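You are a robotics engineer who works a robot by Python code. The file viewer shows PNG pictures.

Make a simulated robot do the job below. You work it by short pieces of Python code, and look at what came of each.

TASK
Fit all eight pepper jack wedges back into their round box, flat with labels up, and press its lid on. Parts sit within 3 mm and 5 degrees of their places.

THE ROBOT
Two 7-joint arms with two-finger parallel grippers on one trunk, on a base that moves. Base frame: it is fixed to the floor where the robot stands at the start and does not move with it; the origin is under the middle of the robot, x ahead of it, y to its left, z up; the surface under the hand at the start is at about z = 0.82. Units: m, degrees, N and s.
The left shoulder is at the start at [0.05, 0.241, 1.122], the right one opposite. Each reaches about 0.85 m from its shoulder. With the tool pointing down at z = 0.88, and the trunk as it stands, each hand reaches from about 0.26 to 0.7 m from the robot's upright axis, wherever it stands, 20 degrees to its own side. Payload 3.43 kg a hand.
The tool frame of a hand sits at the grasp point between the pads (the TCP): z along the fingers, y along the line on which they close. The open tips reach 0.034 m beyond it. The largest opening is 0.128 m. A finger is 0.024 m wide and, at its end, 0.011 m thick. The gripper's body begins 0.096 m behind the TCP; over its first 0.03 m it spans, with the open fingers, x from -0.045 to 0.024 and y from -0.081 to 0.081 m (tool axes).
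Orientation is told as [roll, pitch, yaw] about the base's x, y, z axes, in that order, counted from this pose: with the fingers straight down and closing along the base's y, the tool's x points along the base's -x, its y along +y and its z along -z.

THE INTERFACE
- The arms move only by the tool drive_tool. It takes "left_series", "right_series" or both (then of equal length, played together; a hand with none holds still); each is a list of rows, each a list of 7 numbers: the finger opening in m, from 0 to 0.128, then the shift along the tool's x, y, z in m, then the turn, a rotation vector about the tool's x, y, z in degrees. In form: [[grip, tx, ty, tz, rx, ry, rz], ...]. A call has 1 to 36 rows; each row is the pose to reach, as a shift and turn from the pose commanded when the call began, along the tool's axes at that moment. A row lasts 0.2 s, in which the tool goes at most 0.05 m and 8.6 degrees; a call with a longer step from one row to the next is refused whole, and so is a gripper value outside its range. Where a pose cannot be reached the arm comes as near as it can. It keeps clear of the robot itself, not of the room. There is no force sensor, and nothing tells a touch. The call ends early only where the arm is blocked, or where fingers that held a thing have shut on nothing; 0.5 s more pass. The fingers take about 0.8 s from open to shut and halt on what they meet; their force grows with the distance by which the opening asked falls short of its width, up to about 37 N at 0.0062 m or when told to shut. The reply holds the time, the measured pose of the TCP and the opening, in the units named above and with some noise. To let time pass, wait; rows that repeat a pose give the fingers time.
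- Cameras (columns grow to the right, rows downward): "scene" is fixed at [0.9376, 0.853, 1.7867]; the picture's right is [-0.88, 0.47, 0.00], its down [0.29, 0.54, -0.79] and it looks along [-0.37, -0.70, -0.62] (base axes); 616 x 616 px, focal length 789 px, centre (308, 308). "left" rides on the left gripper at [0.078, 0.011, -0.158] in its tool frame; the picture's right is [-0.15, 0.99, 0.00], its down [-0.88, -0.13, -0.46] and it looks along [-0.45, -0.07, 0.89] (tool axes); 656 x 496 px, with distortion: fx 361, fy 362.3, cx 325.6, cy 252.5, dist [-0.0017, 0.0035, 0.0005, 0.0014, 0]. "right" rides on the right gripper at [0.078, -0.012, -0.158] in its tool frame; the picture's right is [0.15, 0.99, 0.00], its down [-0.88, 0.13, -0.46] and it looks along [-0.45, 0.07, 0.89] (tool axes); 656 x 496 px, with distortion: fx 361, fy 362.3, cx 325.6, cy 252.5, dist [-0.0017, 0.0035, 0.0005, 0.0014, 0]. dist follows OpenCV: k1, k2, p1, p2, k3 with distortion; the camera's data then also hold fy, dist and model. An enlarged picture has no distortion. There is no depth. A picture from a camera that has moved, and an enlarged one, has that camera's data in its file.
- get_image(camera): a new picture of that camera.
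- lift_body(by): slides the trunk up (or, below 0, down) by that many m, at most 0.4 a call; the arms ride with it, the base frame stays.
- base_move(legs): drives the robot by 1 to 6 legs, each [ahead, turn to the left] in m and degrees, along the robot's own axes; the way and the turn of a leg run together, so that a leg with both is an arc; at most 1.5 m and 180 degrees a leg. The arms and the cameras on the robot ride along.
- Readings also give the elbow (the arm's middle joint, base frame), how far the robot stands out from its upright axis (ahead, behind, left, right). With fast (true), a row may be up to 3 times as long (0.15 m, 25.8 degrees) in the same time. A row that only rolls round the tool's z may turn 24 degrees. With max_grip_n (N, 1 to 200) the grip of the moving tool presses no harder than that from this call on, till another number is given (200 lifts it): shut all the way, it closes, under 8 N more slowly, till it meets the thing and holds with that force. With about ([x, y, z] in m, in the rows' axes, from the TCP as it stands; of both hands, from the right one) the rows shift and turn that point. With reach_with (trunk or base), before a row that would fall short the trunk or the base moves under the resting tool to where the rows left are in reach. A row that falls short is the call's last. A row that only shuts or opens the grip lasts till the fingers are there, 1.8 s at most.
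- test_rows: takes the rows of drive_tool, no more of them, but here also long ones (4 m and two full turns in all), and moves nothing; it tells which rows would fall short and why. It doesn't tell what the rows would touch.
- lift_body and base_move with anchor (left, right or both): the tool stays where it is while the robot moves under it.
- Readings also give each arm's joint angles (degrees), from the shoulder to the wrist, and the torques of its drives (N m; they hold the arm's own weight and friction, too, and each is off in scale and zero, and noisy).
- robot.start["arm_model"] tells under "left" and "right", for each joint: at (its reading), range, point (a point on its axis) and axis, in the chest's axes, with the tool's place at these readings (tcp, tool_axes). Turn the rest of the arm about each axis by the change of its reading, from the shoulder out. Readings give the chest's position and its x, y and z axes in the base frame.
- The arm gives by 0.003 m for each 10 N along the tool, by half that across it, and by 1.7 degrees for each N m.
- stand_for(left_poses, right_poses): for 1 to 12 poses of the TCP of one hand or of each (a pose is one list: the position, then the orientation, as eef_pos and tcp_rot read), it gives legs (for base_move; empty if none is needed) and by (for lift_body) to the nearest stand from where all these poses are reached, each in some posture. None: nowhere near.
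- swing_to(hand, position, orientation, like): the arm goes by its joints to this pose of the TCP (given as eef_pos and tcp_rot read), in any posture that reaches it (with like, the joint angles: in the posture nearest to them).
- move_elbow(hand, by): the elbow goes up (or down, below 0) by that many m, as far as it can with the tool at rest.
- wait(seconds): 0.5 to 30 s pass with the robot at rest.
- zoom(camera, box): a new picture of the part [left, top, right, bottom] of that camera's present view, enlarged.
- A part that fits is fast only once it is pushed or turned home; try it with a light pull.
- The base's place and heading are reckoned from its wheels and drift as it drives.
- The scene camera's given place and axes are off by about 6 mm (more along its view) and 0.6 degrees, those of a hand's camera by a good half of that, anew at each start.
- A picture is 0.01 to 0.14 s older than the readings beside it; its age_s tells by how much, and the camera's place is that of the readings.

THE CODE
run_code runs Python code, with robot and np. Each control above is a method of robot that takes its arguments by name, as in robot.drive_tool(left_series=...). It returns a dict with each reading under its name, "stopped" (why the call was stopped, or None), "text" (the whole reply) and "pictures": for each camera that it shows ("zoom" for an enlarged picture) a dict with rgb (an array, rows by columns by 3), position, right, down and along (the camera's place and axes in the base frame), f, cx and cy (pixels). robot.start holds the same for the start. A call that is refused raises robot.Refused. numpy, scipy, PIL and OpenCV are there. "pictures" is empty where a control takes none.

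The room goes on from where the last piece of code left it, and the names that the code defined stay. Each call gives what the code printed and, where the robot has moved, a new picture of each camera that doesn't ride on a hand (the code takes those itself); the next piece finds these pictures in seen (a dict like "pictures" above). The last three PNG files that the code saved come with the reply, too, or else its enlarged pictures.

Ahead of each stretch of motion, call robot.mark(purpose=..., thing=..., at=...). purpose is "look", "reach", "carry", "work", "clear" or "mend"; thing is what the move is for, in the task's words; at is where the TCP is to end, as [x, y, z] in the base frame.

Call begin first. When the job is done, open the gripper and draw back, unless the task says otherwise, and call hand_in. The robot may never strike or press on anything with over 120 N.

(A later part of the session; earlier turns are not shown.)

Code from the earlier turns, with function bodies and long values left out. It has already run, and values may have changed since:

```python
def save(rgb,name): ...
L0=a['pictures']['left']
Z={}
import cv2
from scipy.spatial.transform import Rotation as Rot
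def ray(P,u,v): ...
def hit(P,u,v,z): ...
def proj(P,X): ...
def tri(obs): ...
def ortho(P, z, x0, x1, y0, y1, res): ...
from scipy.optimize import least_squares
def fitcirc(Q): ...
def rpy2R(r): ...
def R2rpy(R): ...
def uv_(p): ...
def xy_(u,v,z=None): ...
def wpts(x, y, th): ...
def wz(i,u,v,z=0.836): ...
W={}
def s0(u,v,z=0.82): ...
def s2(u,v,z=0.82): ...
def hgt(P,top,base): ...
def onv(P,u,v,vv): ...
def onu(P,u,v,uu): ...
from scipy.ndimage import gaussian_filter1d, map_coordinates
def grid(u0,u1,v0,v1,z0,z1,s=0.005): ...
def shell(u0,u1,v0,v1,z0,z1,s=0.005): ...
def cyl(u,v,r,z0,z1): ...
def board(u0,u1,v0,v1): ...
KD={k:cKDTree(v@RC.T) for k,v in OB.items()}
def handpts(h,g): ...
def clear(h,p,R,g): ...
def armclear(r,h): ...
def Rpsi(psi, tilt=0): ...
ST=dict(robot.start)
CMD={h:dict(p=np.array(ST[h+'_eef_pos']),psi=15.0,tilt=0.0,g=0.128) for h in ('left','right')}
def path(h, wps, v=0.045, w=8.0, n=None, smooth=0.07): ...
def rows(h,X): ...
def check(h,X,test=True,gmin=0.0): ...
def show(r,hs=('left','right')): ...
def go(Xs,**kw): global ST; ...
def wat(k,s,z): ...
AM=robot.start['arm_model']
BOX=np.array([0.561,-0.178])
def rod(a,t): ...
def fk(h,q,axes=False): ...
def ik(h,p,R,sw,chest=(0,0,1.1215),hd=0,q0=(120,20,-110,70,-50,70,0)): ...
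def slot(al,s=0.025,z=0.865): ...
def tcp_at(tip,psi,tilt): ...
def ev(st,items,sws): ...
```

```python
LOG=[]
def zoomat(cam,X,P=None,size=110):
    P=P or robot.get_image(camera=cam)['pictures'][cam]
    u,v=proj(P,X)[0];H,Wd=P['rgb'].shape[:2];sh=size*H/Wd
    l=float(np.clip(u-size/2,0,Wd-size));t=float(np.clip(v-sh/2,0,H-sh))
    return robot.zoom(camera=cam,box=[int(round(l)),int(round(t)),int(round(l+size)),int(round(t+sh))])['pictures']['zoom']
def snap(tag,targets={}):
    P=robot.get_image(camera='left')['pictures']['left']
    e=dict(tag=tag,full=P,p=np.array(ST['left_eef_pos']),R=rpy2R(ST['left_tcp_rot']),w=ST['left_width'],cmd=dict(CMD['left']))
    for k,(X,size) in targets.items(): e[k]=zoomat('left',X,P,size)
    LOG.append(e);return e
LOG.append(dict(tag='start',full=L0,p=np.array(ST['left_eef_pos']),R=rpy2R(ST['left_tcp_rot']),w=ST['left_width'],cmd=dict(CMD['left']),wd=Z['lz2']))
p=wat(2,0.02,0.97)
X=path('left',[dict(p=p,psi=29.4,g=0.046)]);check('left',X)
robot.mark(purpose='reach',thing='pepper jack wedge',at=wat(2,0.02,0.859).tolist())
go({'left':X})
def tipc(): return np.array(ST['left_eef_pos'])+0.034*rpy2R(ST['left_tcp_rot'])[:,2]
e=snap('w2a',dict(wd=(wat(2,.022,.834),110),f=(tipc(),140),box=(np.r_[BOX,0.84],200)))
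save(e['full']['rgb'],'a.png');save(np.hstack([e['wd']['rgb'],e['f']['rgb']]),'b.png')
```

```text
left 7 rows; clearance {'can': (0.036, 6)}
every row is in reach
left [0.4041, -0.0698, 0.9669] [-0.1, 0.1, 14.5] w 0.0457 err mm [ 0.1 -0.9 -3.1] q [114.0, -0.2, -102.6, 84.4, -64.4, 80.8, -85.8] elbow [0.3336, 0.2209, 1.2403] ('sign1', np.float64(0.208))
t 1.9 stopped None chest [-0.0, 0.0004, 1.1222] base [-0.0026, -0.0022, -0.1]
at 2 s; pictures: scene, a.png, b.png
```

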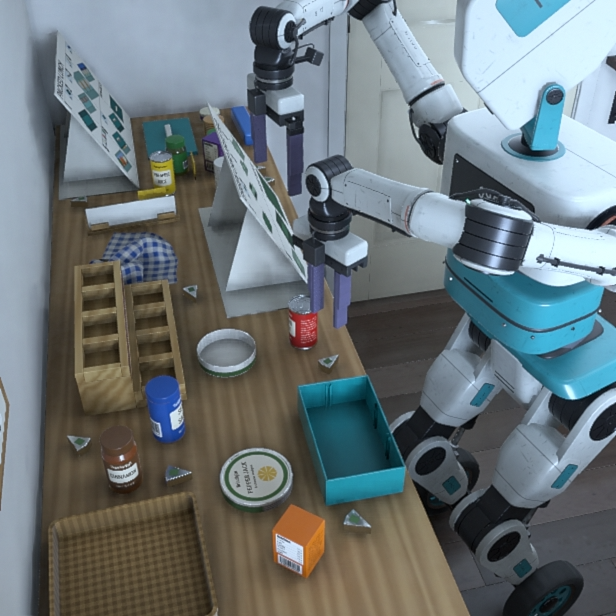

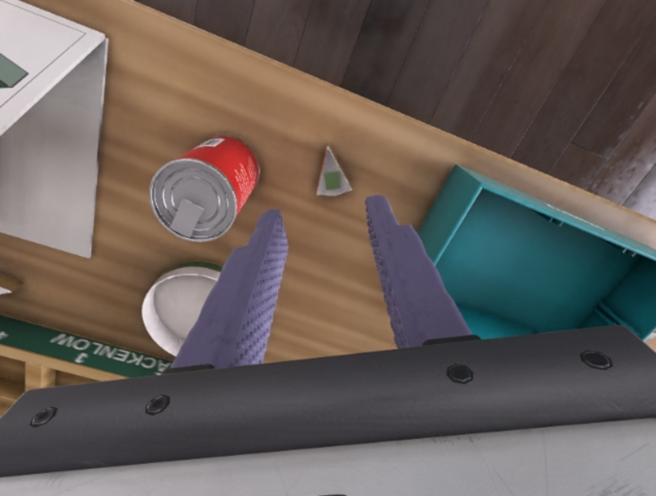

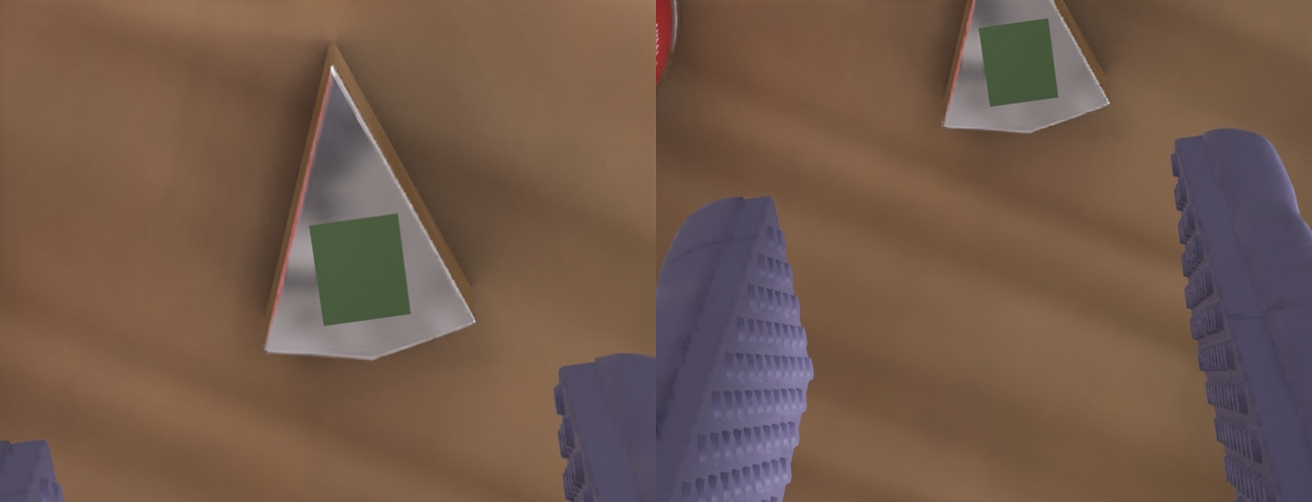

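```python
def label_quad(P,X=None,dbg=False):
    im=np.asarray(P['rgb']).astype(np.float32);b=cv2.GaussianBlur(im,(0,0),1.0)
    g=(b[...,1]-b[...,0])/(b.sum(2)/3+10);m=((g>0.12)&(b[...,1]>b[...,2]+8)).astype(np.uint8)
    m=cv2.morphologyEx(m,cv2.MORPH_OPEN,np.ones((3,3)))
    n,lab,st,cen=cv2.connectedComponentsWithStats(m)
    c0=proj(P,X)[0] if X is not None else np.array(im.shape[1::-1])/2
    ks=[k for k in range(1,n) if st[k,4]>200];k=min(ks,key=lambda k:np.linalg.norm(cen[k]-c0))
    cnt=cv2.convexHull(max(cv2.findContours((lab==k).astype(np.uint8),cv2.RETR_EXTERNAL,cv2.CHAIN_APPROX_NONE)[0],key=len))
    for eps in np.arange(2,30):
        q=cv2.approxPolyDP(cnt,float(eps),True)[:,0].astype(float)
        if len(q)<=4:break
    assert len(q)==4
    ch=cv2.GaussianBlur(im@np.array([0.5,0.2,0.3],np.float32),(0,0),0.8)
    for it in range(2):
        Ls=[]
        for i in range(4):
            a,b_=q[i],q[(i+1)%4];d=(b_-a)/np.linalg.norm(b_-a);nn=np.array([-d[1],d[0]])
            if nn@(a-q.mean(0))<0:nn=-nn
            s=np.arange(-4,4.01,0.25);pts=[]
            for t in np.linspace(0.12,0.88,30):
                c=a+t*(b_-a);pr=map_coordinates(ch,[c[1]+s*nn[1],c[0]+s*nn[0]],order=1);gr=np.abs(gaussian_filter1d(pr,2,order=1));w=np.clip(gr-0.6*gr.max(),0,None)+1e-9
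                pts.append(c+nn*(s@w/w.sum()))
            vx,vy,x0,y0=cv2.fitLine(np.array(pts,np.float32),cv2.DIST_HUBER,0,0.01,0.01).ravel();Ls.append(np.array([-vy,vx,vy*x0-vx*y0],float))
        q=np.array([(lambda c:c[:2]/c[2])(np.cross(Ls[i-1],Ls[i])) for i in range(4)])
    return q
def order_quad(P,q,z,th):
    Q=np.array([hit(P,u,v,z) for u,v in q]);c=Q.mean(0);a=(np.degrees(np.arctan2(Q[:,1]-c[1],Q[:,0]-c[0]))-th)%360;o=np.argsort(a);return q[o],Q[o]
qs=[]
for e in LOG:
    q,Q=order_quad(e['wd'],label_quad(e['wd']),0.836,W[2][2]);qs.append(q);print(q.round(1).tolist(),Q.mean(0),np.linalg.norm(Q-np.roll(Q,1,0),axis=1)*1000)
for i in range(4): print(tri([(LOG[0]['wd'],*qs[0][i]),(LOG[1]['wd'],*qs[1][i])]))
e=LOG[1]
pts=np.array([hit(e['wd'],u,v,0.836) for u,v in [(332,65),(475.5,322),(373,360),(264.5,351)]]);print(pts,np.linalg.norm(pts-pts[0],axis=1),np.linalg.norm(pts[1]-pts[3]),np.linalg.norm(Q.mean(0)-pts[0]))
e['f1']=zoomat('left',e['p']+e['R']@[0,-.023,.034]);e['f2']=zoomat('left',e['p']+e['R']@[0,.023,.034])
def crop(P,c,r=40,s=5):
    c=np.round(c).astype(int);im=cv2.getRectSubPix(np.asarray(P['rgb']),(2*r,2*r),(c[0]-0.5,c[1]-0.5));im=cv2.resize(im,None,fx=s,fy=s,interpolation=cv2.INTER_CUBIC)
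    return np.clip((im.astype(float)-20)*1.7,0,255),c-r
cr=[];org=[]
for P,E,sy in [(Z['fl1'],LOG[0],-1),(Z['fl2'],LOG[0],1),(e['f1'],e,-1),(e['f2'],e,1)]:
    for x in (.012,-.012):
        im,o=crop(P,proj(P,E['p']+E['R']@[x,sy*(E['w']/2+0.001),.034])[0]);cr.append(im);org.append(o)
print(org)
save(np.vstack([np.hstack(cr[0::2]),np.hstack(cr[1::2])]),'a.png')
for E in LOG:
    P=E['full'];print(E['R'].T@(P['position']-E['p']),(E['R'].T@np.array([P['right'],P['down'],P['along']]).T).T.ravel())
```

```text
[[354.6, 290.7], [317.1, 212.2], [256.2, 240.1], [294.3, 318.0]] [ 0.4071 -0.0638  0.836 ] [12.0354 14.0636 12.0266 14.0856]
[[410.2, 313.6], [397.3, 212.8], [308.6, 225.4], [323.3, 325.6]] [ 0.4076 -0.0639  0.836 ] [12.1559 14.2098 12.1565 14.1949]
(array([ 0.4125, -0.0562,  0.8369]), [np.float64(0.00020546698888711652), np.float64(0.00020546698888714265)])
(array([ 0.3989, -0.0597,  0.8365]), [np.float64(0.0001746427428373744), np.float64(0.0001746427428374717)])
(array([ 0.4019, -0.0714,  0.8364]), [np.float64(0.00022710885411659826), np.float64(0.00022710885411655614)])
(array([ 0.4155, -0.0679,  0.8367]), [np.float64(0.00024103425967159344), np.float64(0.00024103425967153508)])
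[[ 0.3806 -0.0706  0.836 ]
 [ 0.4132 -0.0471  0.836 ]
 [ 0.4201 -0.0606  0.836 ]
 [ 0.4204 -0.0758  0.836 ]] [0.     0.0402 0.0407 0.0401] 0.029639250308963194 0.02773863761324904
[array([351,  76]), array([420, 296]), array([152,  90]), array([152, 331]), array([254,  95]), array([303, 320]), array([285,  88]), array([309, 321])]
[ 0.078   0.0105 -0.157 ] [-0.1447  0.9895 -0.0008 -0.8808 -0.1292 -0.4557 -0.4509 -0.0652  0.8901]
[ 0.0776  0.0117 -0.1588] [-0.1472  0.989  -0.0008 -0.8801 -0.1314 -0.4562 -0.4513 -0.0665  0.8899]
at 2 s; pictures: a.png
```

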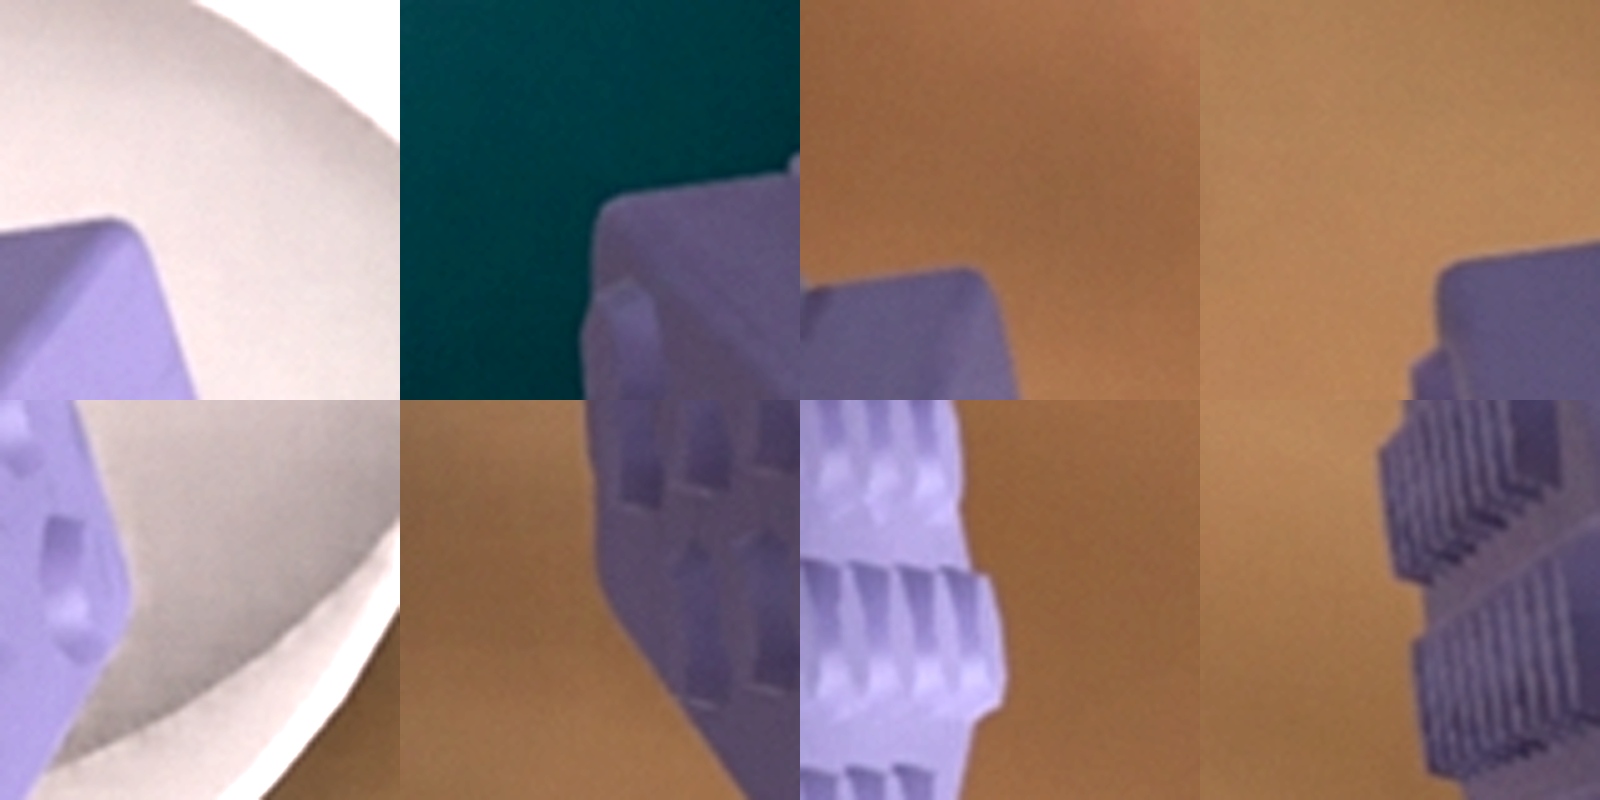

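```python
def camR(P):
    M=np.array([P['right'],P['down'],P['along']]).T;U,_,Vt=np.linalg.svd(M);return U@Vt
def mount():
    global MT,MR
    MT=np.mean([E['R'].T@(E['full']['position']-E['p']) for E in LOG]+[np.array([0.078,0.011,-0.158])]*3,0)
    MR=Rot.from_matrix([E['R'].T@camR(E['full']) for E in LOG]).mean().as_matrix()
mount()
def toolof(P): R=camR(P)@MR.T;return np.array(P['position'])-R@MT,R
DT=np.zeros(6)
def cal(P,dt=None,dv=None):
    dt=DT if dt is None else dt;p,R=toolof(P)
    if dv is not None: p=p+dv[:3]/1000;R=Rot.from_rotvec(dv[3:],degrees=True).as_matrix()@R
    C=R@Rot.from_rotvec(dt[3:],degrees=True).as_matrix()@MR;Q=dict(P);Q.update(position=p+R@(MT+dt[:3]/1000),right=C[:,0],down=C[:,1],along=C[:,2]);return Q
FO=[(Z['fl1'],0.128,1,-1,(377.6,118.4)),(Z['fl2'],0.128,1,1,(190.6,129.4)),(LOG[1]['f1'],0.0459,1,-1,(291.2,147.4)),(LOG[1]['f2'],0.0459,1,1,(331.4,140.4)),(Z['fl1'],0.128,-1,-1,(446.8,335.6)),(Z['fl2'],0.128,-1,1,(190.6,367.6))]
def labpts(x,y,th,z,L,Wd):
    t=np.radians(th);R=np.array([[np.cos(t),-np.sin(t)],[np.sin(t),np.cos(t)]]);return np.c_[np.array([[1,1],[-1,1],[-1,-1],[1,-1]])*[L/2,Wd/2]@R.T+[x,y],np.full(4,z)]
LO=[(0,'w2',LOG[0]['wd'],qs[0]),(1,'w2',LOG[1]['wd'],qs[1])];LI={'w2':[407.4,-63.8,14.4]}
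def BA(sp=0.4,sr=0.05):
    global DT,ZT,LL,LW
    mount();ks=list(LI);vs=sorted({o[0] for o in LO})
    x0=np.r_[DT,12,0.8,838,14,12,np.ravel([LI[k] for k in ks]),np.zeros(6*len(vs))];o2=11+3*len(ks)
    def f(x):
        r=[x[:3]/3.5,x[3:6]/0.35,[(x[6]-12)/0.4,(x[7]-0.8)/0.5],(x[o2:].reshape(-1,6)/([sp]*3+[sr]*3)).ravel()]
        for P,w,sx,sy,uv in FO:
            p,R=toolof(P);r.append((proj(cal(P,x[:6]),p+R@[sx*x[6]/1000,sy*(w/2+x[7]/1000),0.034])[0]-uv)/(0.8 if sx>0 else 1.5))
        for v,k,P,q in LO:
            i=11+3*ks.index(k);j=o2+6*vs.index(v)
            r.append((proj(cal(P,x[:6],x[j:j+6]),labpts(x[i]/1000,x[i+1]/1000,x[i+2],x[8]/1000,x[9]/1000,x[10]/1000))-q).ravel()/0.25)
        return np.concatenate(r)
    s=least_squares(f,x0);x=s.x;sd=np.sqrt(np.diag(np.linalg.inv(s.jac.T@s.jac)))
    DT=x[:6];ZT=x[8]/1000;LL=x[9]/1000;LW=x[10]/1000
    for n,k in enumerate(ks):LI[k]=x[11+3*n:14+3*n]
    print('cost',2*s.cost,len(s.fun)-len(x));print(x[:11].round(2));print(sd[:11].round(2));print(LI)
BA()
```

```text
cost 3.5279738440219113 22
[ -1.2    1.13   3.09   0.23   0.1    0.06  11.7    0.88 837.5   13.96  11.95]
[0.54 0.49 0.37 0.12 0.16 0.06 0.06 0.09 1.67 0.07 0.06]
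{'w2': array([406.9542, -63.9022,  14.1183])}
at 2 s; pictures: none, as the robot has not moved
```

```python
LC=0.0275
def dirv(th): t=np.radians(th);return np.array([np.cos(t),np.sin(t)])
def setW(k): x,y,th=LI['w%d'%k];W[k]=np.r_[np.array([x,y])/1000-LC*dirv(th),th]
setW(2)
def sync(P):
    p,R=toolof(P);print('tool-cmd mm',((p-CMD['left']['p'])*1000).round(2),'rot',Rot.from_matrix(R@Rpsi(CMD['left']['psi'],CMD['left']['tilt']).T).as_rotvec(degrees=True).round(2));return p
print(toolof(L0)[0]);CMD['left']['p']=sync(LOG[1]['full'])
X=path('left',[dict(p=wat(2,0.02,0.892),psi=W[2][2]+15)])
go({'left':X})
e=snap('w2b',dict(wd=(wat(2,.022,.837),110)));sync(e['full'])
def addobs(e,k):
    q,Q=order_quad(cal(e['wd']),label_quad(e['wd'],wat(k,LC,ZT)),ZT,W[k][2]);LO.append((len(LOG)-1,'w%d'%k,e['wd'],q))
    d=Q[0]+Q[3]-Q[1]-Q[2];LI.setdefault('w%d'%k,[Q[:,0].mean()*1000,Q[:,1].mean()*1000,np.degrees(np.arctan2(d[1],d[0]))])
addobs(e,2);BA();setW(2)
save(e['full']['rgb'],'a.png');save(e['wd']['rgb'],'b.png')
```

```text
[0.4392 0.034  1.1648]
tool-cmd mm [ 0.37 -0.27 -2.25] rot [-0.12  0.05  0.03]
left [0.4004, -0.0665, 0.8929] [-0.1, 0.1, 14.4] w 0.0457 err mm [ 0.7 -0.8  0.9] q [108.3, -0.9, -108.8, 88.1, -70.0, 72.4, -82.9] elbow [0.3449, 0.216, 1.2117] ('sign1', np.float64(0.185))
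t 3.2 stopped None chest [-0.0003, -0.0002, 1.1223] base [-0.0026, -0.0022, -0.1]
tool-cmd mm [ 1.72 -0.76  0.51] rot [-0.14  0.08  0.15]
cost 8.759792016334515 30
[ -0.51   1.18   3.22   0.24  -0.06   0.02  11.71   0.88 835.83  14.02  11.99]
[0.42 0.4  0.35 0.1  0.12 0.05 0.06 0.09 1.1  0.06 0.05]
{'w2': array([407.8253, -64.0874,  14.1269])}
at 3 s; pictures: scene, a.png, b.png
```

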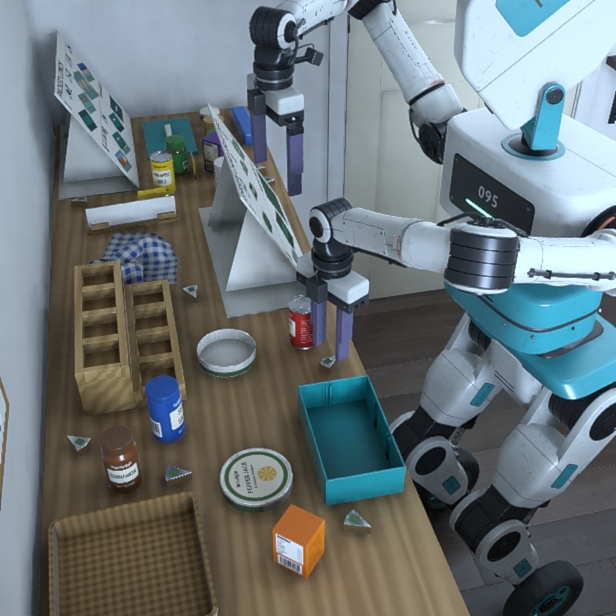

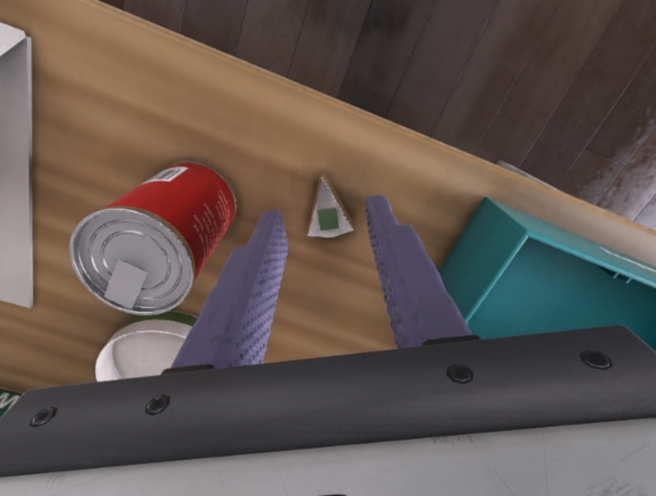

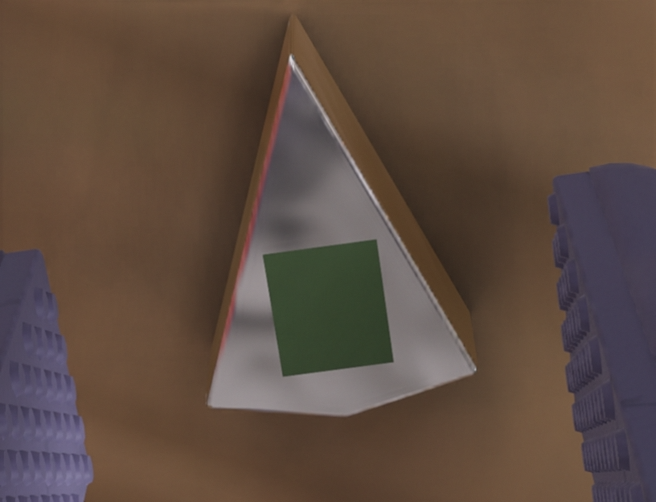

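```python
def resync(e,k=0.6):
    p=0.7*toolof(e['full'])[0]+0.3*e['p'];CMD['left']['p']=CMD['left']['p']+k*(p-CMD['left']['p'])
def hold(g,n=1):
    c=CMD['left'];return np.array([np.r_[c['p'],c['psi'],c['tilt'],g]]*n)
def withgrip(X,g): x=X[-1].copy();x[5]=g;return np.vstack([X,x])
def inhand(e,guess,flat=False):
    # label pose in a level frame at the TCP; guess = tip->arc direction (base deg)
    P=cal(e['wd']);p,R=toolof(e['wd']);t=p+0.028*R[:,2]
    q,Q=order_quad(P,label_quad(e['wd']),t[2],guess)
    L=labpts(0,0,0,0,LL,LW)
    def f(x): return np.r_[(proj(P,Rot.from_euler('xyz',x[3:],degrees=True).apply(L)+x[:3]/1000)-q).ravel()/0.25,x[3:5]/(0.01 if flat else 5)]
    s=least_squares(f,np.r_[Q.mean(0)*1000,0,0,guess]);x=s.x
    print('label in tool mm',(R.T@(x[:3]/1000-p)*1000).round(2),'roll,pitch,dir',x[3:].round(2),'world',x[:3].round(1),'cost %.1f'%(2*s.cost),'w',e['w'])
    return R.T@(x[:3]/1000-p),R.T@Rot.from_euler('xyz',x[3:],degrees=True).as_matrix()
resync(e)
X=path('left',[dict(p=wat(2,0.02,0.8595),psi=W[2][2]+15,g=0.038)],v=0.02)
go({'left':withgrip(X,0.020)},max_grip_n=8)
e=snap('w2c',dict(wd=(wat(2,.022,.837),110)));sync(e['full']);inhand(e,W[2][2])
save(e['wd']['rgb'],'b.png')
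```

```text
left [0.3994, -0.0678, 0.8616] [0.0, 0.2, 14.4] w 0.0212 err mm [-1.2 -1.9  2.1] q [105.1, -1.8, -111.2, 87.9, -72.8, 69.6, -82.0] elbow [0.3502, 0.2138, 1.1942] ('can', np.float64(0.158))
t 6.0 stopped None chest [-0.0003, -0.0002, 1.1223] base [-0.0026, -0.0022, -0.1]
tool-cmd mm [-1.83 -0.45  0.52] rot [-0.16  0.26  0.23]
label in tool mm [-15.02  -0.22  23.92] roll,pitch,dir [-0.11  0.05 20.96] world [413.2 -62.9 836. ] cost 0.1 w 0.0212
at 6 s; pictures: scene, b.png
```

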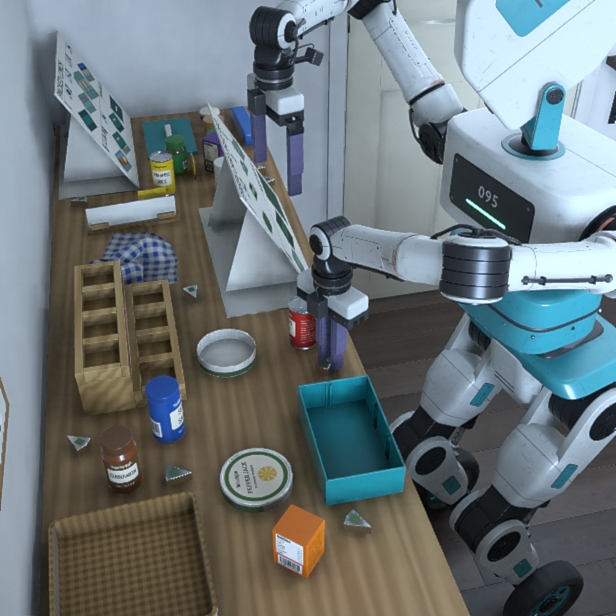

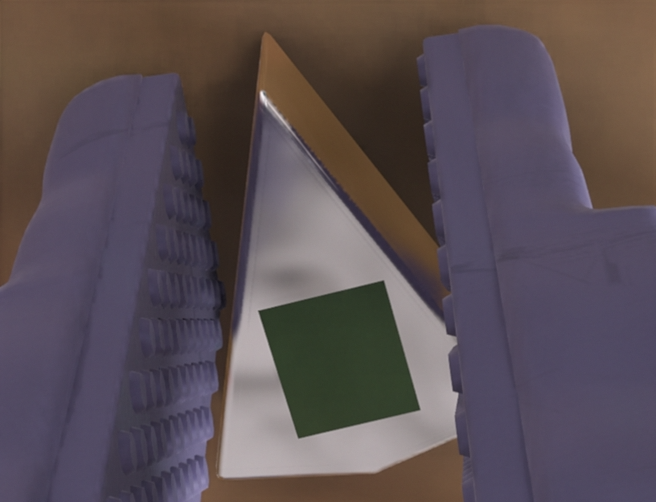

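```python
def ftool(P,u,v,z=0.034):
    p,R=toolof(P);o,d=ray(cal(P),u,v);o=R.T@(o-p);d=R.T@d;return (o+d*(z-o[2])/d[2])*1000
print(ftool(e['wd'],178,73),ftool(e['wd'],423,38))
print([ftool(e['wd'],*q,0.0239).round(1) for q in [(259,90),(218,477),(378,474)]])
e0=e
ST=robot.wait(seconds=1.0);show(ST,['left'])
e=snap('w2d',dict(wd=(wat(2,.022,.837),110)));sync(e['full']);inhand(e,W[2][2])
save(np.hstack([e0['wd']['rgb'],e['wd']['rgb']]),'b.png')
```

```text
[ 11.6298 -11.4407  34.    ] [11.6828 11.4012 34.    ]
[array([12.5, -3.4, 23.9]), array([-25.8, -13.6,  23.9]), array([-27.7,   1.7,  23.9])]
left [0.3994, -0.0679, 0.8616] [0.0, 0.2, 14.4] w 0.0212 err mm [-1.2 -2.   2.1] q [105.1, -1.8, -111.2, 87.9, -72.8, 69.6, -82.0] elbow [0.3502, 0.2138, 1.1942] ('can', np.float64(0.157))
t 7.0 stopped None chest [-0.0003, -0.0002, 1.1223] base [-0.0026, -0.0022, -0.1]
tool-cmd mm [-1.95 -0.46  0.51] rot [-0.17  0.27  0.22]
label in tool mm [-15.04  -0.21  23.91] roll,pitch,dir [-0.09  0.06 20.95] world [413.1 -62.9 836. ] cost 0.0 w 0.0212
at 7 s; pictures: scene, b.png
```

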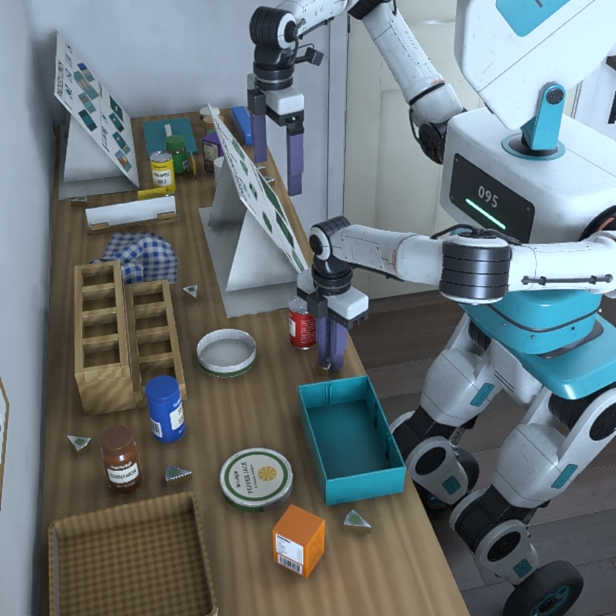

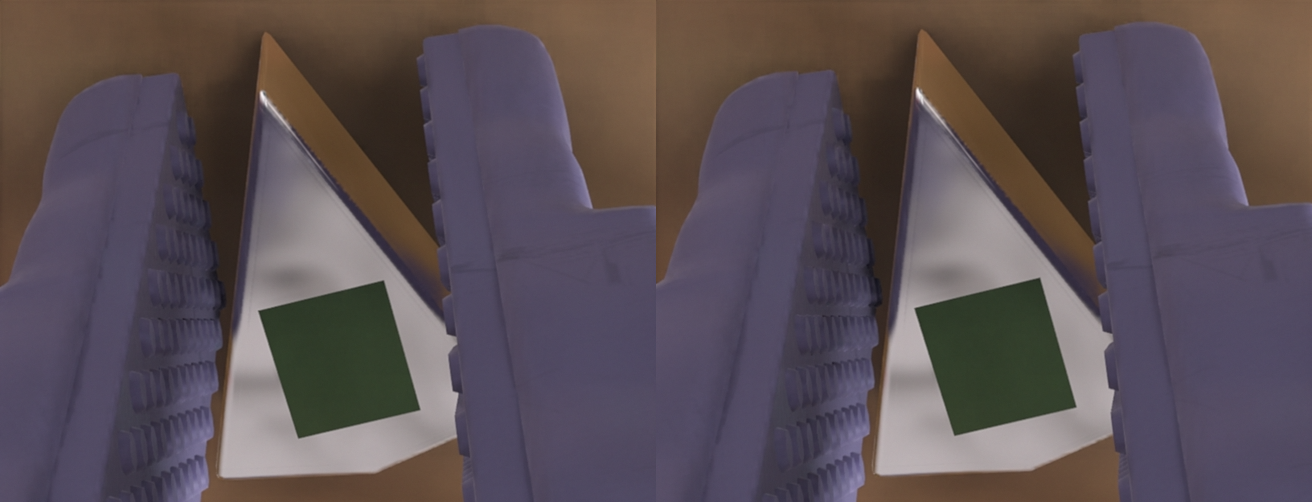

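```python
robot.mark(purpose='carry',thing='pepper jack wedge',at=slot(100,0.02,0.861).tolist())
X=path('left',[dict(p=CMD['left']['p']+[0,0,0.012])],v=0.02)
go({'left':X})
e=snap('w2e',dict(wd=(tipc(),110)));sync(e['full']);inhand(e,W[2][2])
save(e['wd']['rgb'],'b.png')
```

```text
left [0.3983, -0.0671, 0.8729] [0.0, 0.2, 14.4] w 0.0212 err mm [-2.3 -1.2  1.4] q [106.2, -1.5, -110.1, 88.0, -71.9, 70.8, -82.2] elbow [0.3497, 0.2181, 1.2005] ('can', np.float64(0.169))
t 8.0 stopped None chest [-0.0003, -0.0002, 1.1223] base [-0.0026, -0.0022, -0.1]
tool-cmd mm [-1.04 -1.91  1.01] rot [-0.16  0.2   0.1 ]
label in tool mm [-16.32  -0.12  36.17] roll,pitch,dir [-0.12  0.06 19.95] world [415.2 -64.  836.3] cost 0.0 w 0.0212
at 8 s; pictures: scene, b.png
```

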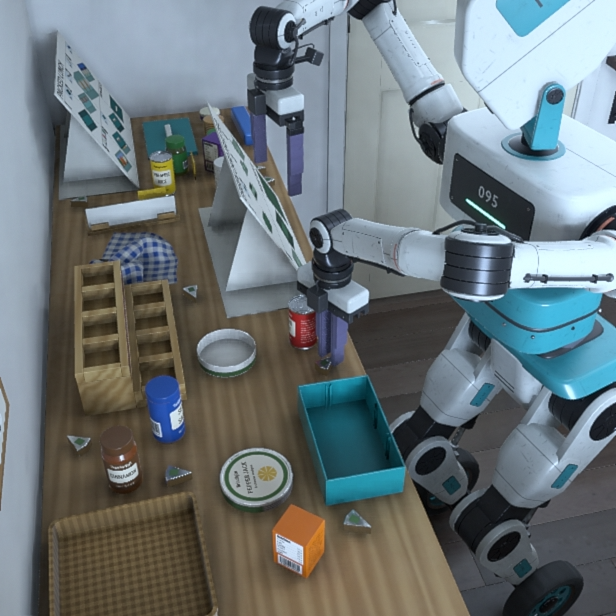

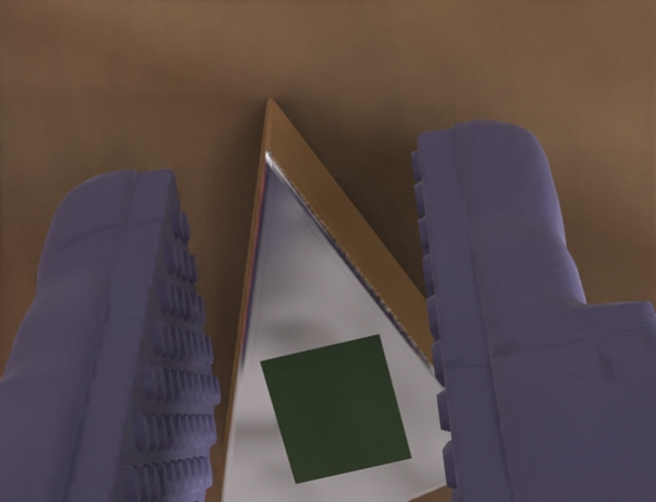

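```python
LC=0.0277
def gpoint(w,delta,back=0.001):
    # point between the pads for a wedge w=(x,y,th base) gripped with tool heading th+delta
    Q=wpts(*w);f=dirv(w[2]+delta);l=dirv(w[2]+delta+90);y=Q@l;x=Q@f
    lo=np.where(y<y.min()+0.001)[0];hi=np.where(y>y.max()-0.001)[0];i=lo[0] if len(lo)==1 else hi[0]
    xc=x[i]+back*np.sign(x.mean()-x[i]);return xc*f+(y.min()+y.max())/2*l,y.max()-y.min()
def locate(e,k,key='wd'):
    P=cal(e[key]);q,Q=order_quad(P,label_quad(e[key],wat(k,LC,ZT)),ZT,W[k][2])
    s=least_squares(lambda x:(proj(P,labpts(x[0]/1e3,x[1]/1e3,x[2],x[3]/1e3,LL,LW))-q).ravel(),np.r_[Q.mean(0)[:2]*1e3,W[k][2],836]);x=s.x
    old=W[k].copy();W[k]=np.r_[x[:2]/1e3-LC*dirv(x[2]),x[2]];print('wedge',k,'label',x.round(2),'rms px %.2f'%np.sqrt(np.mean(s.fun**2)),'shift',((W[k]-old)*[1e3,1e3,1]).round(1))
    return x[3]/1e3
zt=locate(e,2);resync(e)
c,wd=gpoint(W[2],21.75);print(c,wd)
psi=W[2][2]+15+21.75
robot.mark(purpose='mend',thing='pepper jack wedge',at=[c[0],c[1],0.8645])
X1=path('left',[dict(p=np.r_[c,0.877],psi=psi,g=0.042)])
X2=np.array([np.r_[c,z,psi,0,0.042] for z in (0.872,zt+0.034-0.0045,zt+0.034-0.006)])
X=np.vstack([X1,X2]);check('left',X)
go({'left':X})
e=snap('w2f',dict(wd=(tipc(),110)));sync(e['full']);inhand(e,W[2][2])
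save(e['wd']['rgb'],'b.png')
```

```text
wedge 2 label [415.26 -64.03  19.97 836.24] rms px 0.04 shift [ 8.1 -2.7  5.8]
[ 0.4193 -0.0651] 0.027534183027750125
left 9 rows; clearance {'can': (0.029, 3), 'teal': (0.05, 4)}
every row is in reach
left [0.4176, -0.0652, 0.8655] [-0.3, 0.2, 41.8] w 0.0423 err mm [-1.7 -0.1  1.3] q [106.1, -2.0, -112.7, 84.5, -70.5, 69.1, -58.4] elbow [0.3472, 0.2101, 1.1992] ('can', np.float64(0.162))
t 10.2 stopped None chest [-0.0003, -0.0002, 1.1223] base [-0.0026, -0.0022, -0.1]
tool-cmd mm [0.08 0.71 1.37] rot [-0.37 -0.07  0.26]
label in tool mm [ 2.68  3.92 28.72] roll,pitch,dir [ 0.15  0.05 20.1 ] world [414.8 -63.5 836.9] cost 0.0 w 0.0423
at 10 s; pictures: scene, b.png
```

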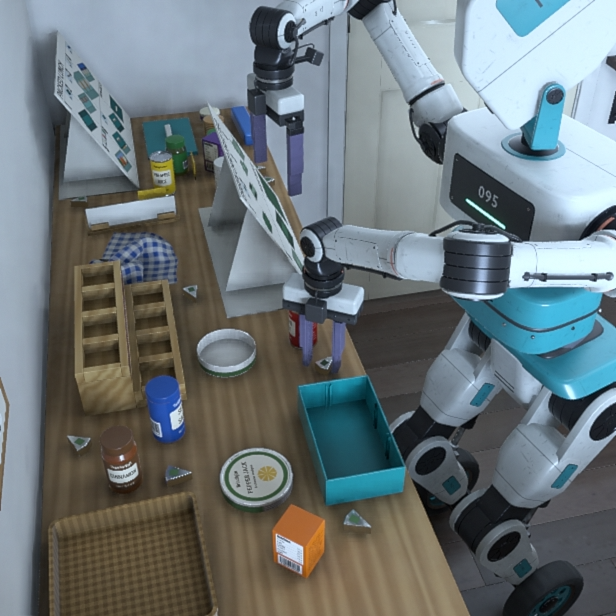

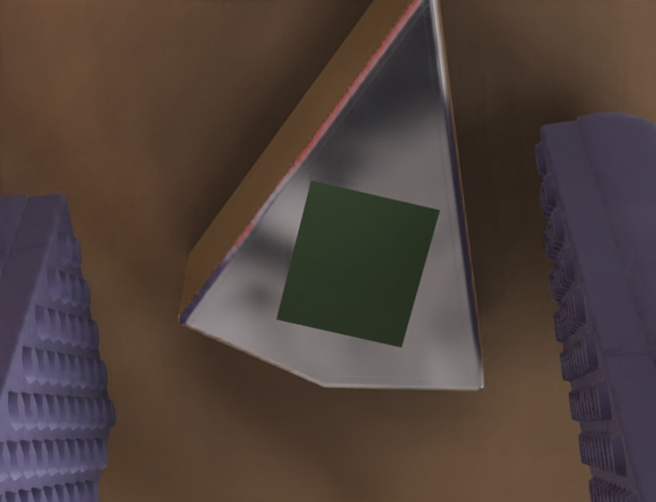

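```python
go({'left':hold(0.0)},max_grip_n=12)
e0=snap('w2g',dict(wd=(tipc(),110)));inhand(e0,W[2][2])
robot.mark(purpose='carry',thing='pepper jack wedge',at=slot(55,0.035,0.88).tolist())
go({'left':path('left',[dict(p=CMD['left']['p']+[0,0,0.015])],v=0.02)})
e=snap('w2h',dict(wd=(tipc(),110)));sync(e['full']);inhand(e,W[2][2])
save(np.hstack([e0['wd']['rgb'],e['wd']['rgb']]),'b.png')
```

```text
left [0.419, -0.0653, 0.867] [-0.3, 0.2, 41.8] w 0.0262 err mm [-0.3 -0.2  2.8] q [106.8, -2.3, -113.4, 84.5, -69.6, 68.4, -58.6] elbow [0.3472, 0.2148, 1.202] ('can', np.float64(0.164))
t 12.1 stopped None chest [-0.0003, -0.0002, 1.1222] base [-0.0026, -0.0022, -0.1]
label in tool mm [ 0.29  3.17 34.6 ] roll,pitch,dir [ 3.08 -4.48 20.39] world [416.9 -62.6 831.3] cost 5.5 w 0.0262
left [0.4194, -0.0653, 0.8812] [-0.5, 0.2, 42.1] w 0.0262 err mm [ 0.1 -0.2  2. ] q [108.1, -1.8, -112.2, 84.7, -68.7, 69.9, -58.9] elbow [0.3463, 0.2158, 1.2072] ('can', np.float64(0.177))
t 13.2 stopped None chest [-0.0003, -0.0002, 1.1222] base [-0.0026, -0.0022, -0.1]
tool-cmd mm [-0.14  0.11  1.42] rot [-0.46 -0.18  0.14]
label in tool mm [ 0.25  3.16 34.78] roll,pitch,dir [ 2.87 -4.59 20.23] world [417.  -63.1 845.9] cost 3.6 w 0.0262
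at 13 s; pictures: scene, b.png
```

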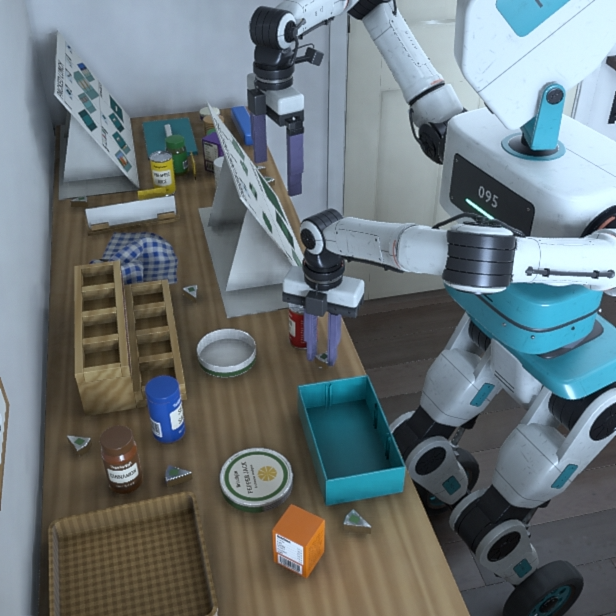

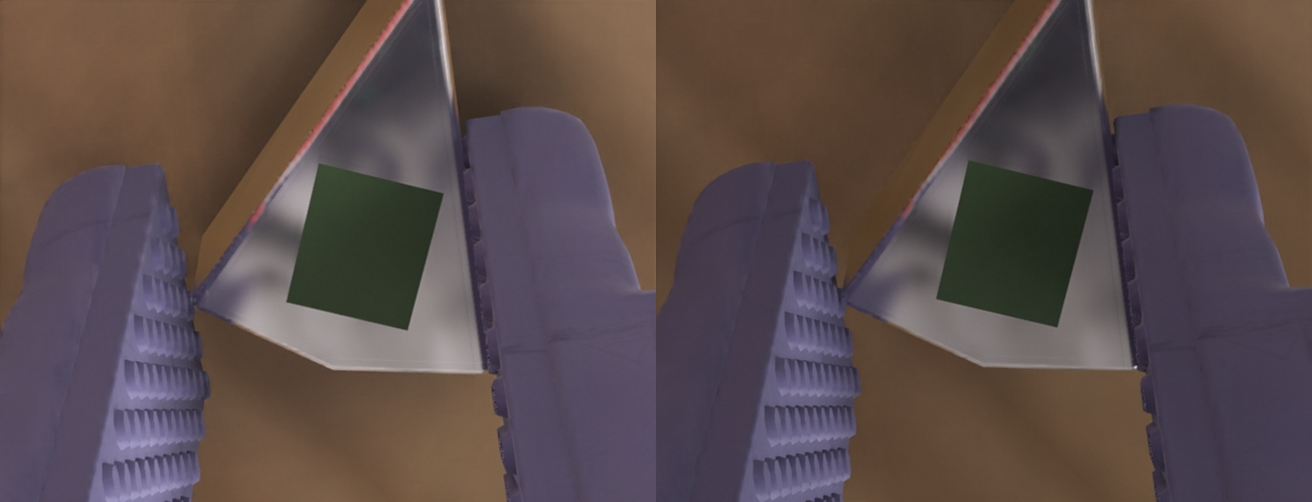

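```python
def inhand(e,guess,tp=5):
    P=cal(e['wd']);p,R=toolof(e['wd']);t=p+0.028*R[:,2]
    q,Q=order_quad(P,label_quad(e['wd'],t),t[2],guess)
    L=labpts(0,0,0,0,LL,LW);ay=R[:,1]
    def f(x):
        M=Rot.from_euler('xyz',x[3:6],degrees=True).apply(L);M=M+np.outer(M@ay,ay)*x[6]/100
        return np.r_[(proj(P,M+x[:3]/1000)-q).ravel()/0.15,x[3:5]/tp,x[6]/10]
    s=least_squares(f,np.r_[Q.mean(0)*1000,0,0,guess,0]);x=s.x
    print('label in tool mm',(R.T@(x[:3]/1000-p)*1000).round(2),'roll,pitch,dir,squash',x[3:].round(2),'world',x[:3].round(1),'cost %.1f'%(2*s.cost),'w',e['w'])
    return R.T@(x[:3]/1000-p),R.T@Rot.from_euler('xyz',x[3:6],degrees=True).as_matrix()
for E in LOG[-3:]: inhand(E,20);inhand(E,20,0.3)
X=path('left',[dict(p=CMD['left']['p']+[0,0,0.03]),dict(p=slot(55,0.03,0.90),psi=77)]);check('left',X,gmin=0.027)
Z['b']=robot.zoom(camera='scene',box=[270,200,390,380])['pictures']['zoom'];save(Z['b']['rgb'],'a.png')
print(Z['b']['rgb'].shape)
```

```text
label in tool mm [ 2.44  3.9  29.33] roll,pitch,dir,squash [ 0.39 -0.36 20.12  0.34] world [415.  -63.3 836.3] cost 0.0 w 0.0423
label in tool mm [ 2.68  3.92 28.72] roll,pitch,dir,squash [ 0.1   0.04 20.09 -0.  ] world [414.8 -63.5 836.9] cost 0.3 w 0.0423
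label in tool mm [ 3.    3.5  27.88] roll,pitch,dir,squash [-0.11  0.46 20.13 -3.73] world [414.7 -64.1 838. ] cost 0.9 w 0.0262
label in tool mm [ 2.77  3.47 28.46] roll,pitch,dir,squash [ 0.07  0.06 20.15 -3.43] world [414.9 -64.  837.5] cost 1.1 w 0.0262
label in tool mm [ 2.33  3.41 29.62] roll,pitch,dir,squash [ 0.34 -0.69 20.04 -2.87] world [415.2 -64.3 851. ] cost 0.4 w 0.0262
label in tool mm [ 2.7   3.45 28.69] roll,pitch,dir,squash [-0.02 -0.04 20.   -3.37] world [414.9 -64.5 852. ] cost 0.6 w 0.0262
left 7 rows; clearance {'can': (0.036, 0), 'teal': (0.057, 0), 'sign1': (0.05, 5), 'rackL': (0.043, 6)}
left hand would fall short: row 4, 5, 6, 7 (row 4: the arm would meet the robot's body; short by 0.005 m and 0.0 degrees; no clear posture reaches the last pose from here; it does with the base 0.2 m ahead and 0.0 to the left; it does with the tool turned by [-14.0, -27.0, 0.0] degrees about the base axes; with reach_with the robot looks for a place from which the rows are in reach)
(616, 616, 3)
at 13 s; pictures: scene, a.png
```

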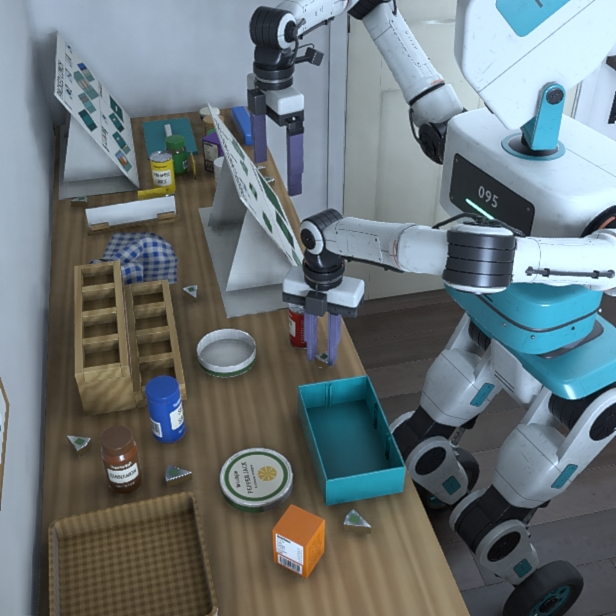

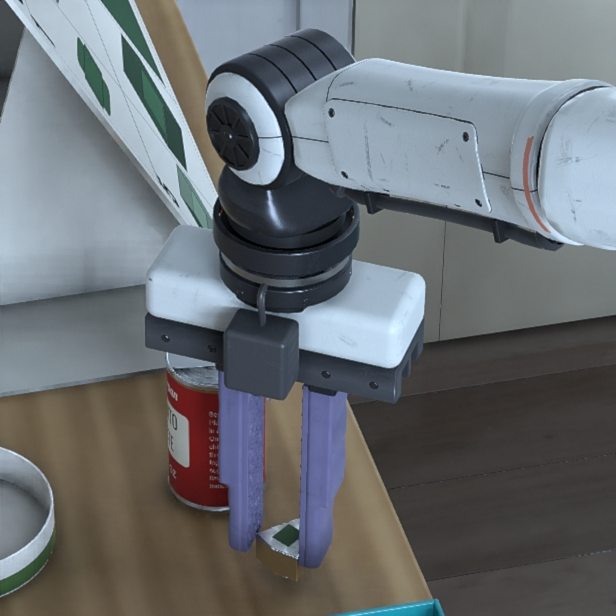

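```python
ST=robot.lift_body(by=0.09);CMD['left']['p']=CMD['left']['p']+[0,0,0.09];CMD['right']['p']=CMD['right']['p']+[0,0,0.09];show(ST);print(ST['stands out'],ST['trunk travel left (down, up)'])
e=snap('w2i',dict(wd=(tipc(),110)));sync(e['full']);inhand(e,W[2][2],0.3)
Z['k1']=robot.zoom(camera='scene',box=[370,370,616,616])['pictures']['zoom'];Z['k2']=robot.get_image(camera='right')['pictures']['right']
save(np.hstack([255*(Z['k2']['rgb']/255.)**0.7,e['full']['rgb']]),'a.png');save(255*(Z['k1']['rgb']/255.)**0.7,'b.png')
```

```text
left [0.4187, -0.0658, 0.9703] [-0.3, 0.2, 42.0] w 0.0262 err mm [-0.6 -0.7  1.1] q [108.4, -2.0, -112.5, 84.5, -68.3, 69.7, -59.0] elbow [0.3442, 0.2093, 1.3035] ('sign1', np.float64(0.21))
right [0.3828, -0.3022, 1.2107] [0.1, 0.0, 0.0] w 0.1283 err mm [-0.5  1.1 -0.7] q [-13.6, 136.2, 32.1, 102.6, -43.9, 90.1, -148.3] elbow [0.1234, -0.4487, 1.4316] ('sign1', np.float64(0.332))
t 14.8 stopped None chest [-0.0, -0.0004, 1.2121] base [-0.0026, -0.0022, -0.1]
[0.48, 0.28, 0.296, 0.523] [-0.383, 0.018]
tool-cmd mm [-0.62  1.12  0.8 ] rot [-0.45 -0.15  0.28]
label in tool mm [ 2.71  3.45 28.64] roll,pitch,dir,squash [-0.01 -0.04 20.15 -3.37] world [414.4 -63.5 941.4] cost 0.6 w 0.0262
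at 15 s; pictures: scene, a.png, b.png
```

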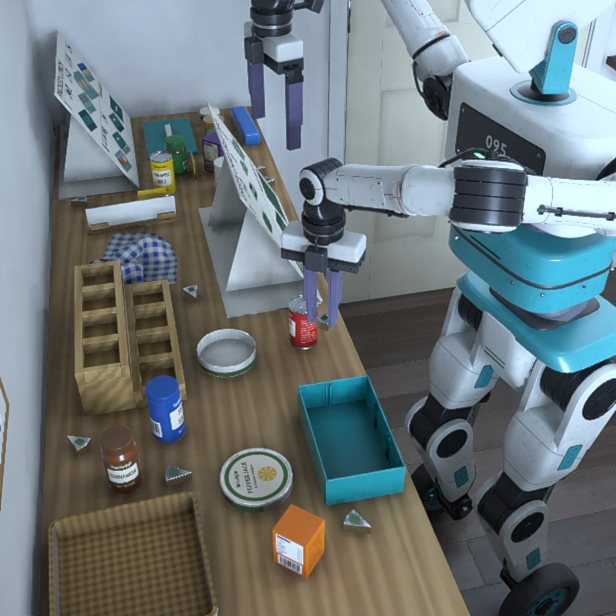

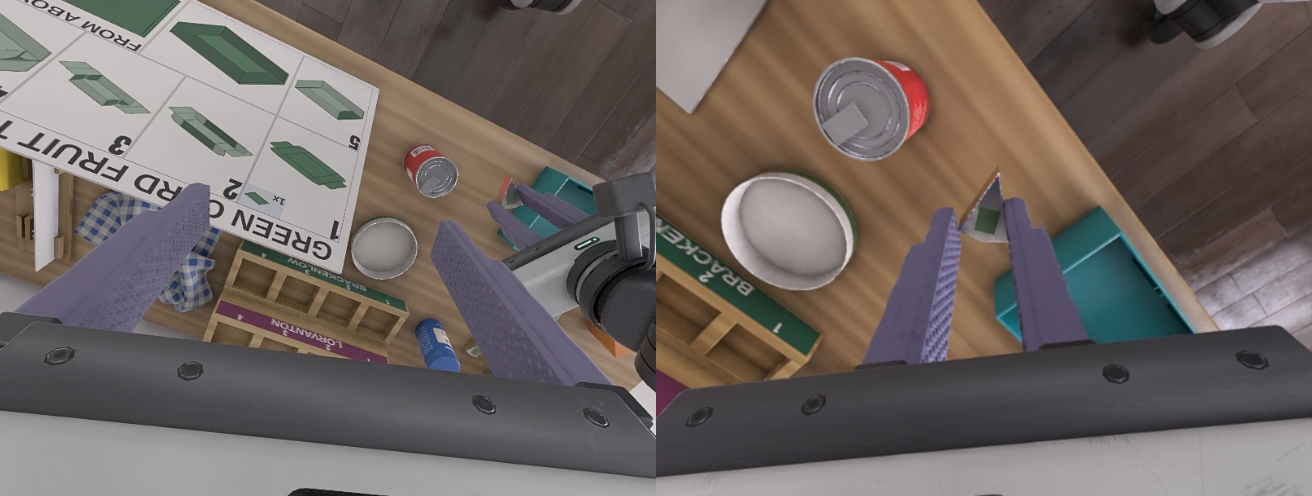

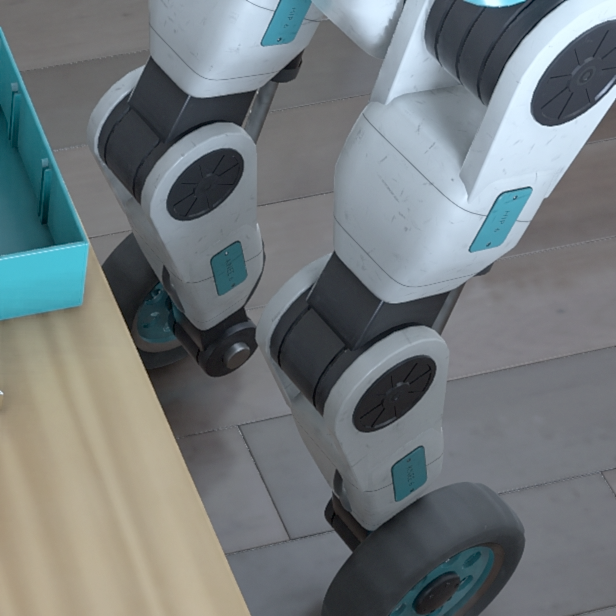

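```python
def emu(st,poses):
    # test poses as if the base stood at st=(u,v,heading counter[,dz])
    bx,by,bh=ST['robot x, y, heading'];Rn=Rot.from_euler('z',bh-(st[2]-15),degrees=True).as_matrix();o=xy_(st[0],st[1],st[3] if len(st)>3 else 0)
    c=CMD['left'];R0_=Rpsi(c['psi'],c['tilt']);rr=[]
    for p,psi,tl in poses:
        pp=Rn@(p-o)+[bx,by,0];RR=Rn@Rpsi(psi,tl);rr.append([0.03]+(R0_.T@(pp-c['p'])).tolist()+Rot.from_matrix(R0_.T@RR).as_rotvec(degrees=True).tolist())
    print(st,robot.test_rows(left_series=rr)['text'])
up=np.array([0,0,0.1])
def visit(p,psi,tl=0): return [(p+up,psi,tl),(p,psi,tl),(p+up,psi,tl)]
seq=[(CMD['left']['p'],CMD['left']['psi'],0)]+visit(slot(55,.035,.88),77)+visit(wat(1,.02,.864),58)+visit(slot(325,.025,.88),66)+visit(wat(3,.02,.864),90)+visit(slot(10,.025,.88),111)+visit(tcp_at(wat(4,.03,.832),159,-22),159,-22)+visit(tcp_at(slot(145,.035,.85),167,-22),167,-22)+visit(wat(5,.03,.864),80)+visit(slot(280,.035,.88),78)
for st in [(0.08,-0.012,-30),(0.08,-0.016,-36)]: emu(st,seq)
for z in (0.1,0.12,0.14): print(hit(Z['k1'],435,595,z))
print(tri([(Z['k1'],325,385),(Z['k2'],566,14)]))
```

```text
Traceback (most recent call last):
  File "code26", line 12, in <module>
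    for st in [(0.08,-0.012,-30),(0.08,-0.016,-36)]: emu(st,seq)
                                                     ~~~^^^^^^^^
  File "code26", line 8, in emu
    print(st,robot.test_rows(left_series=rr)['text'])
             ~~~~~~~~~~~~~~~^^^^^^^^^^^^^^^^
Refused: row 23 goes too far
at 15 s; pictures: scene
```

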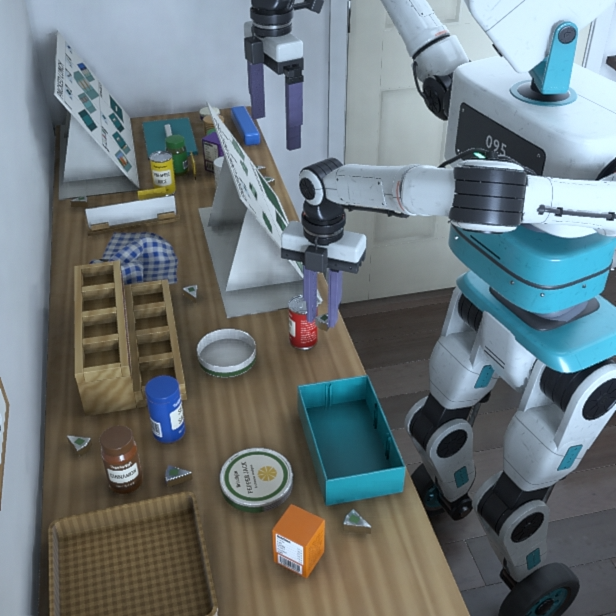

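```python
for st in [(0.08,-0.012,-30),(0.08,-0.016,-36)]: emu(st,seq[:16]); emu(st,seq[:2]+seq[15:])
for z in (0.1,0.12,0.14): print(hit(Z['k1'],435,595,z))
print(tri([(Z['k1'],325,385),(Z['k2'],566,14)]))
```

```text
(0.08, -0.012, -30) left hand would fall short: row 1 (row 1: joint 4 at its end (1 is at the shoulder); short by 0.021 m and 3.0 degrees; another posture of the arm reaches the last pose; with reach_with the robot looks for a place from which the rows are in reach)
(0.08, -0.012, -30) left hand would fall short: row 1 (row 1: joint 4 at its end (1 is at the shoulder); short by 0.021 m and 3.0 degrees; another posture of the arm reaches the last pose; with reach_with the robot looks for a place from which the rows are in reach)
(0.08, -0.016, -36) left hand would fall short: row 1, 5, 7 (row 1: joint 4 at its end (1 is at the shoulder); short by 0.069 m and 9.0 degrees; another posture of the arm reaches the last pose; with reach_with the robot looks for a place from which the rows are in reach)
(0.08, -0.016, -36) left hand would fall short: row 1 (row 1: joint 4 at its end (1 is at the shoulder); short by 0.069 m and 9.0 degrees; another posture of the arm reaches the last pose; with reach_with the robot looks for a place from which the rows are in reach)
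[-0.0266  0.2078  0.1   ]
[-0.0152  0.2154  0.12  ]
[-0.0038  0.2231  0.14  ]
(array([0.138 , 0.1671, 0.4722]), [np.float64(0.0016783500898502933), np.float64(0.0016783500898502975)])
at 15 s; pictures: scene
```

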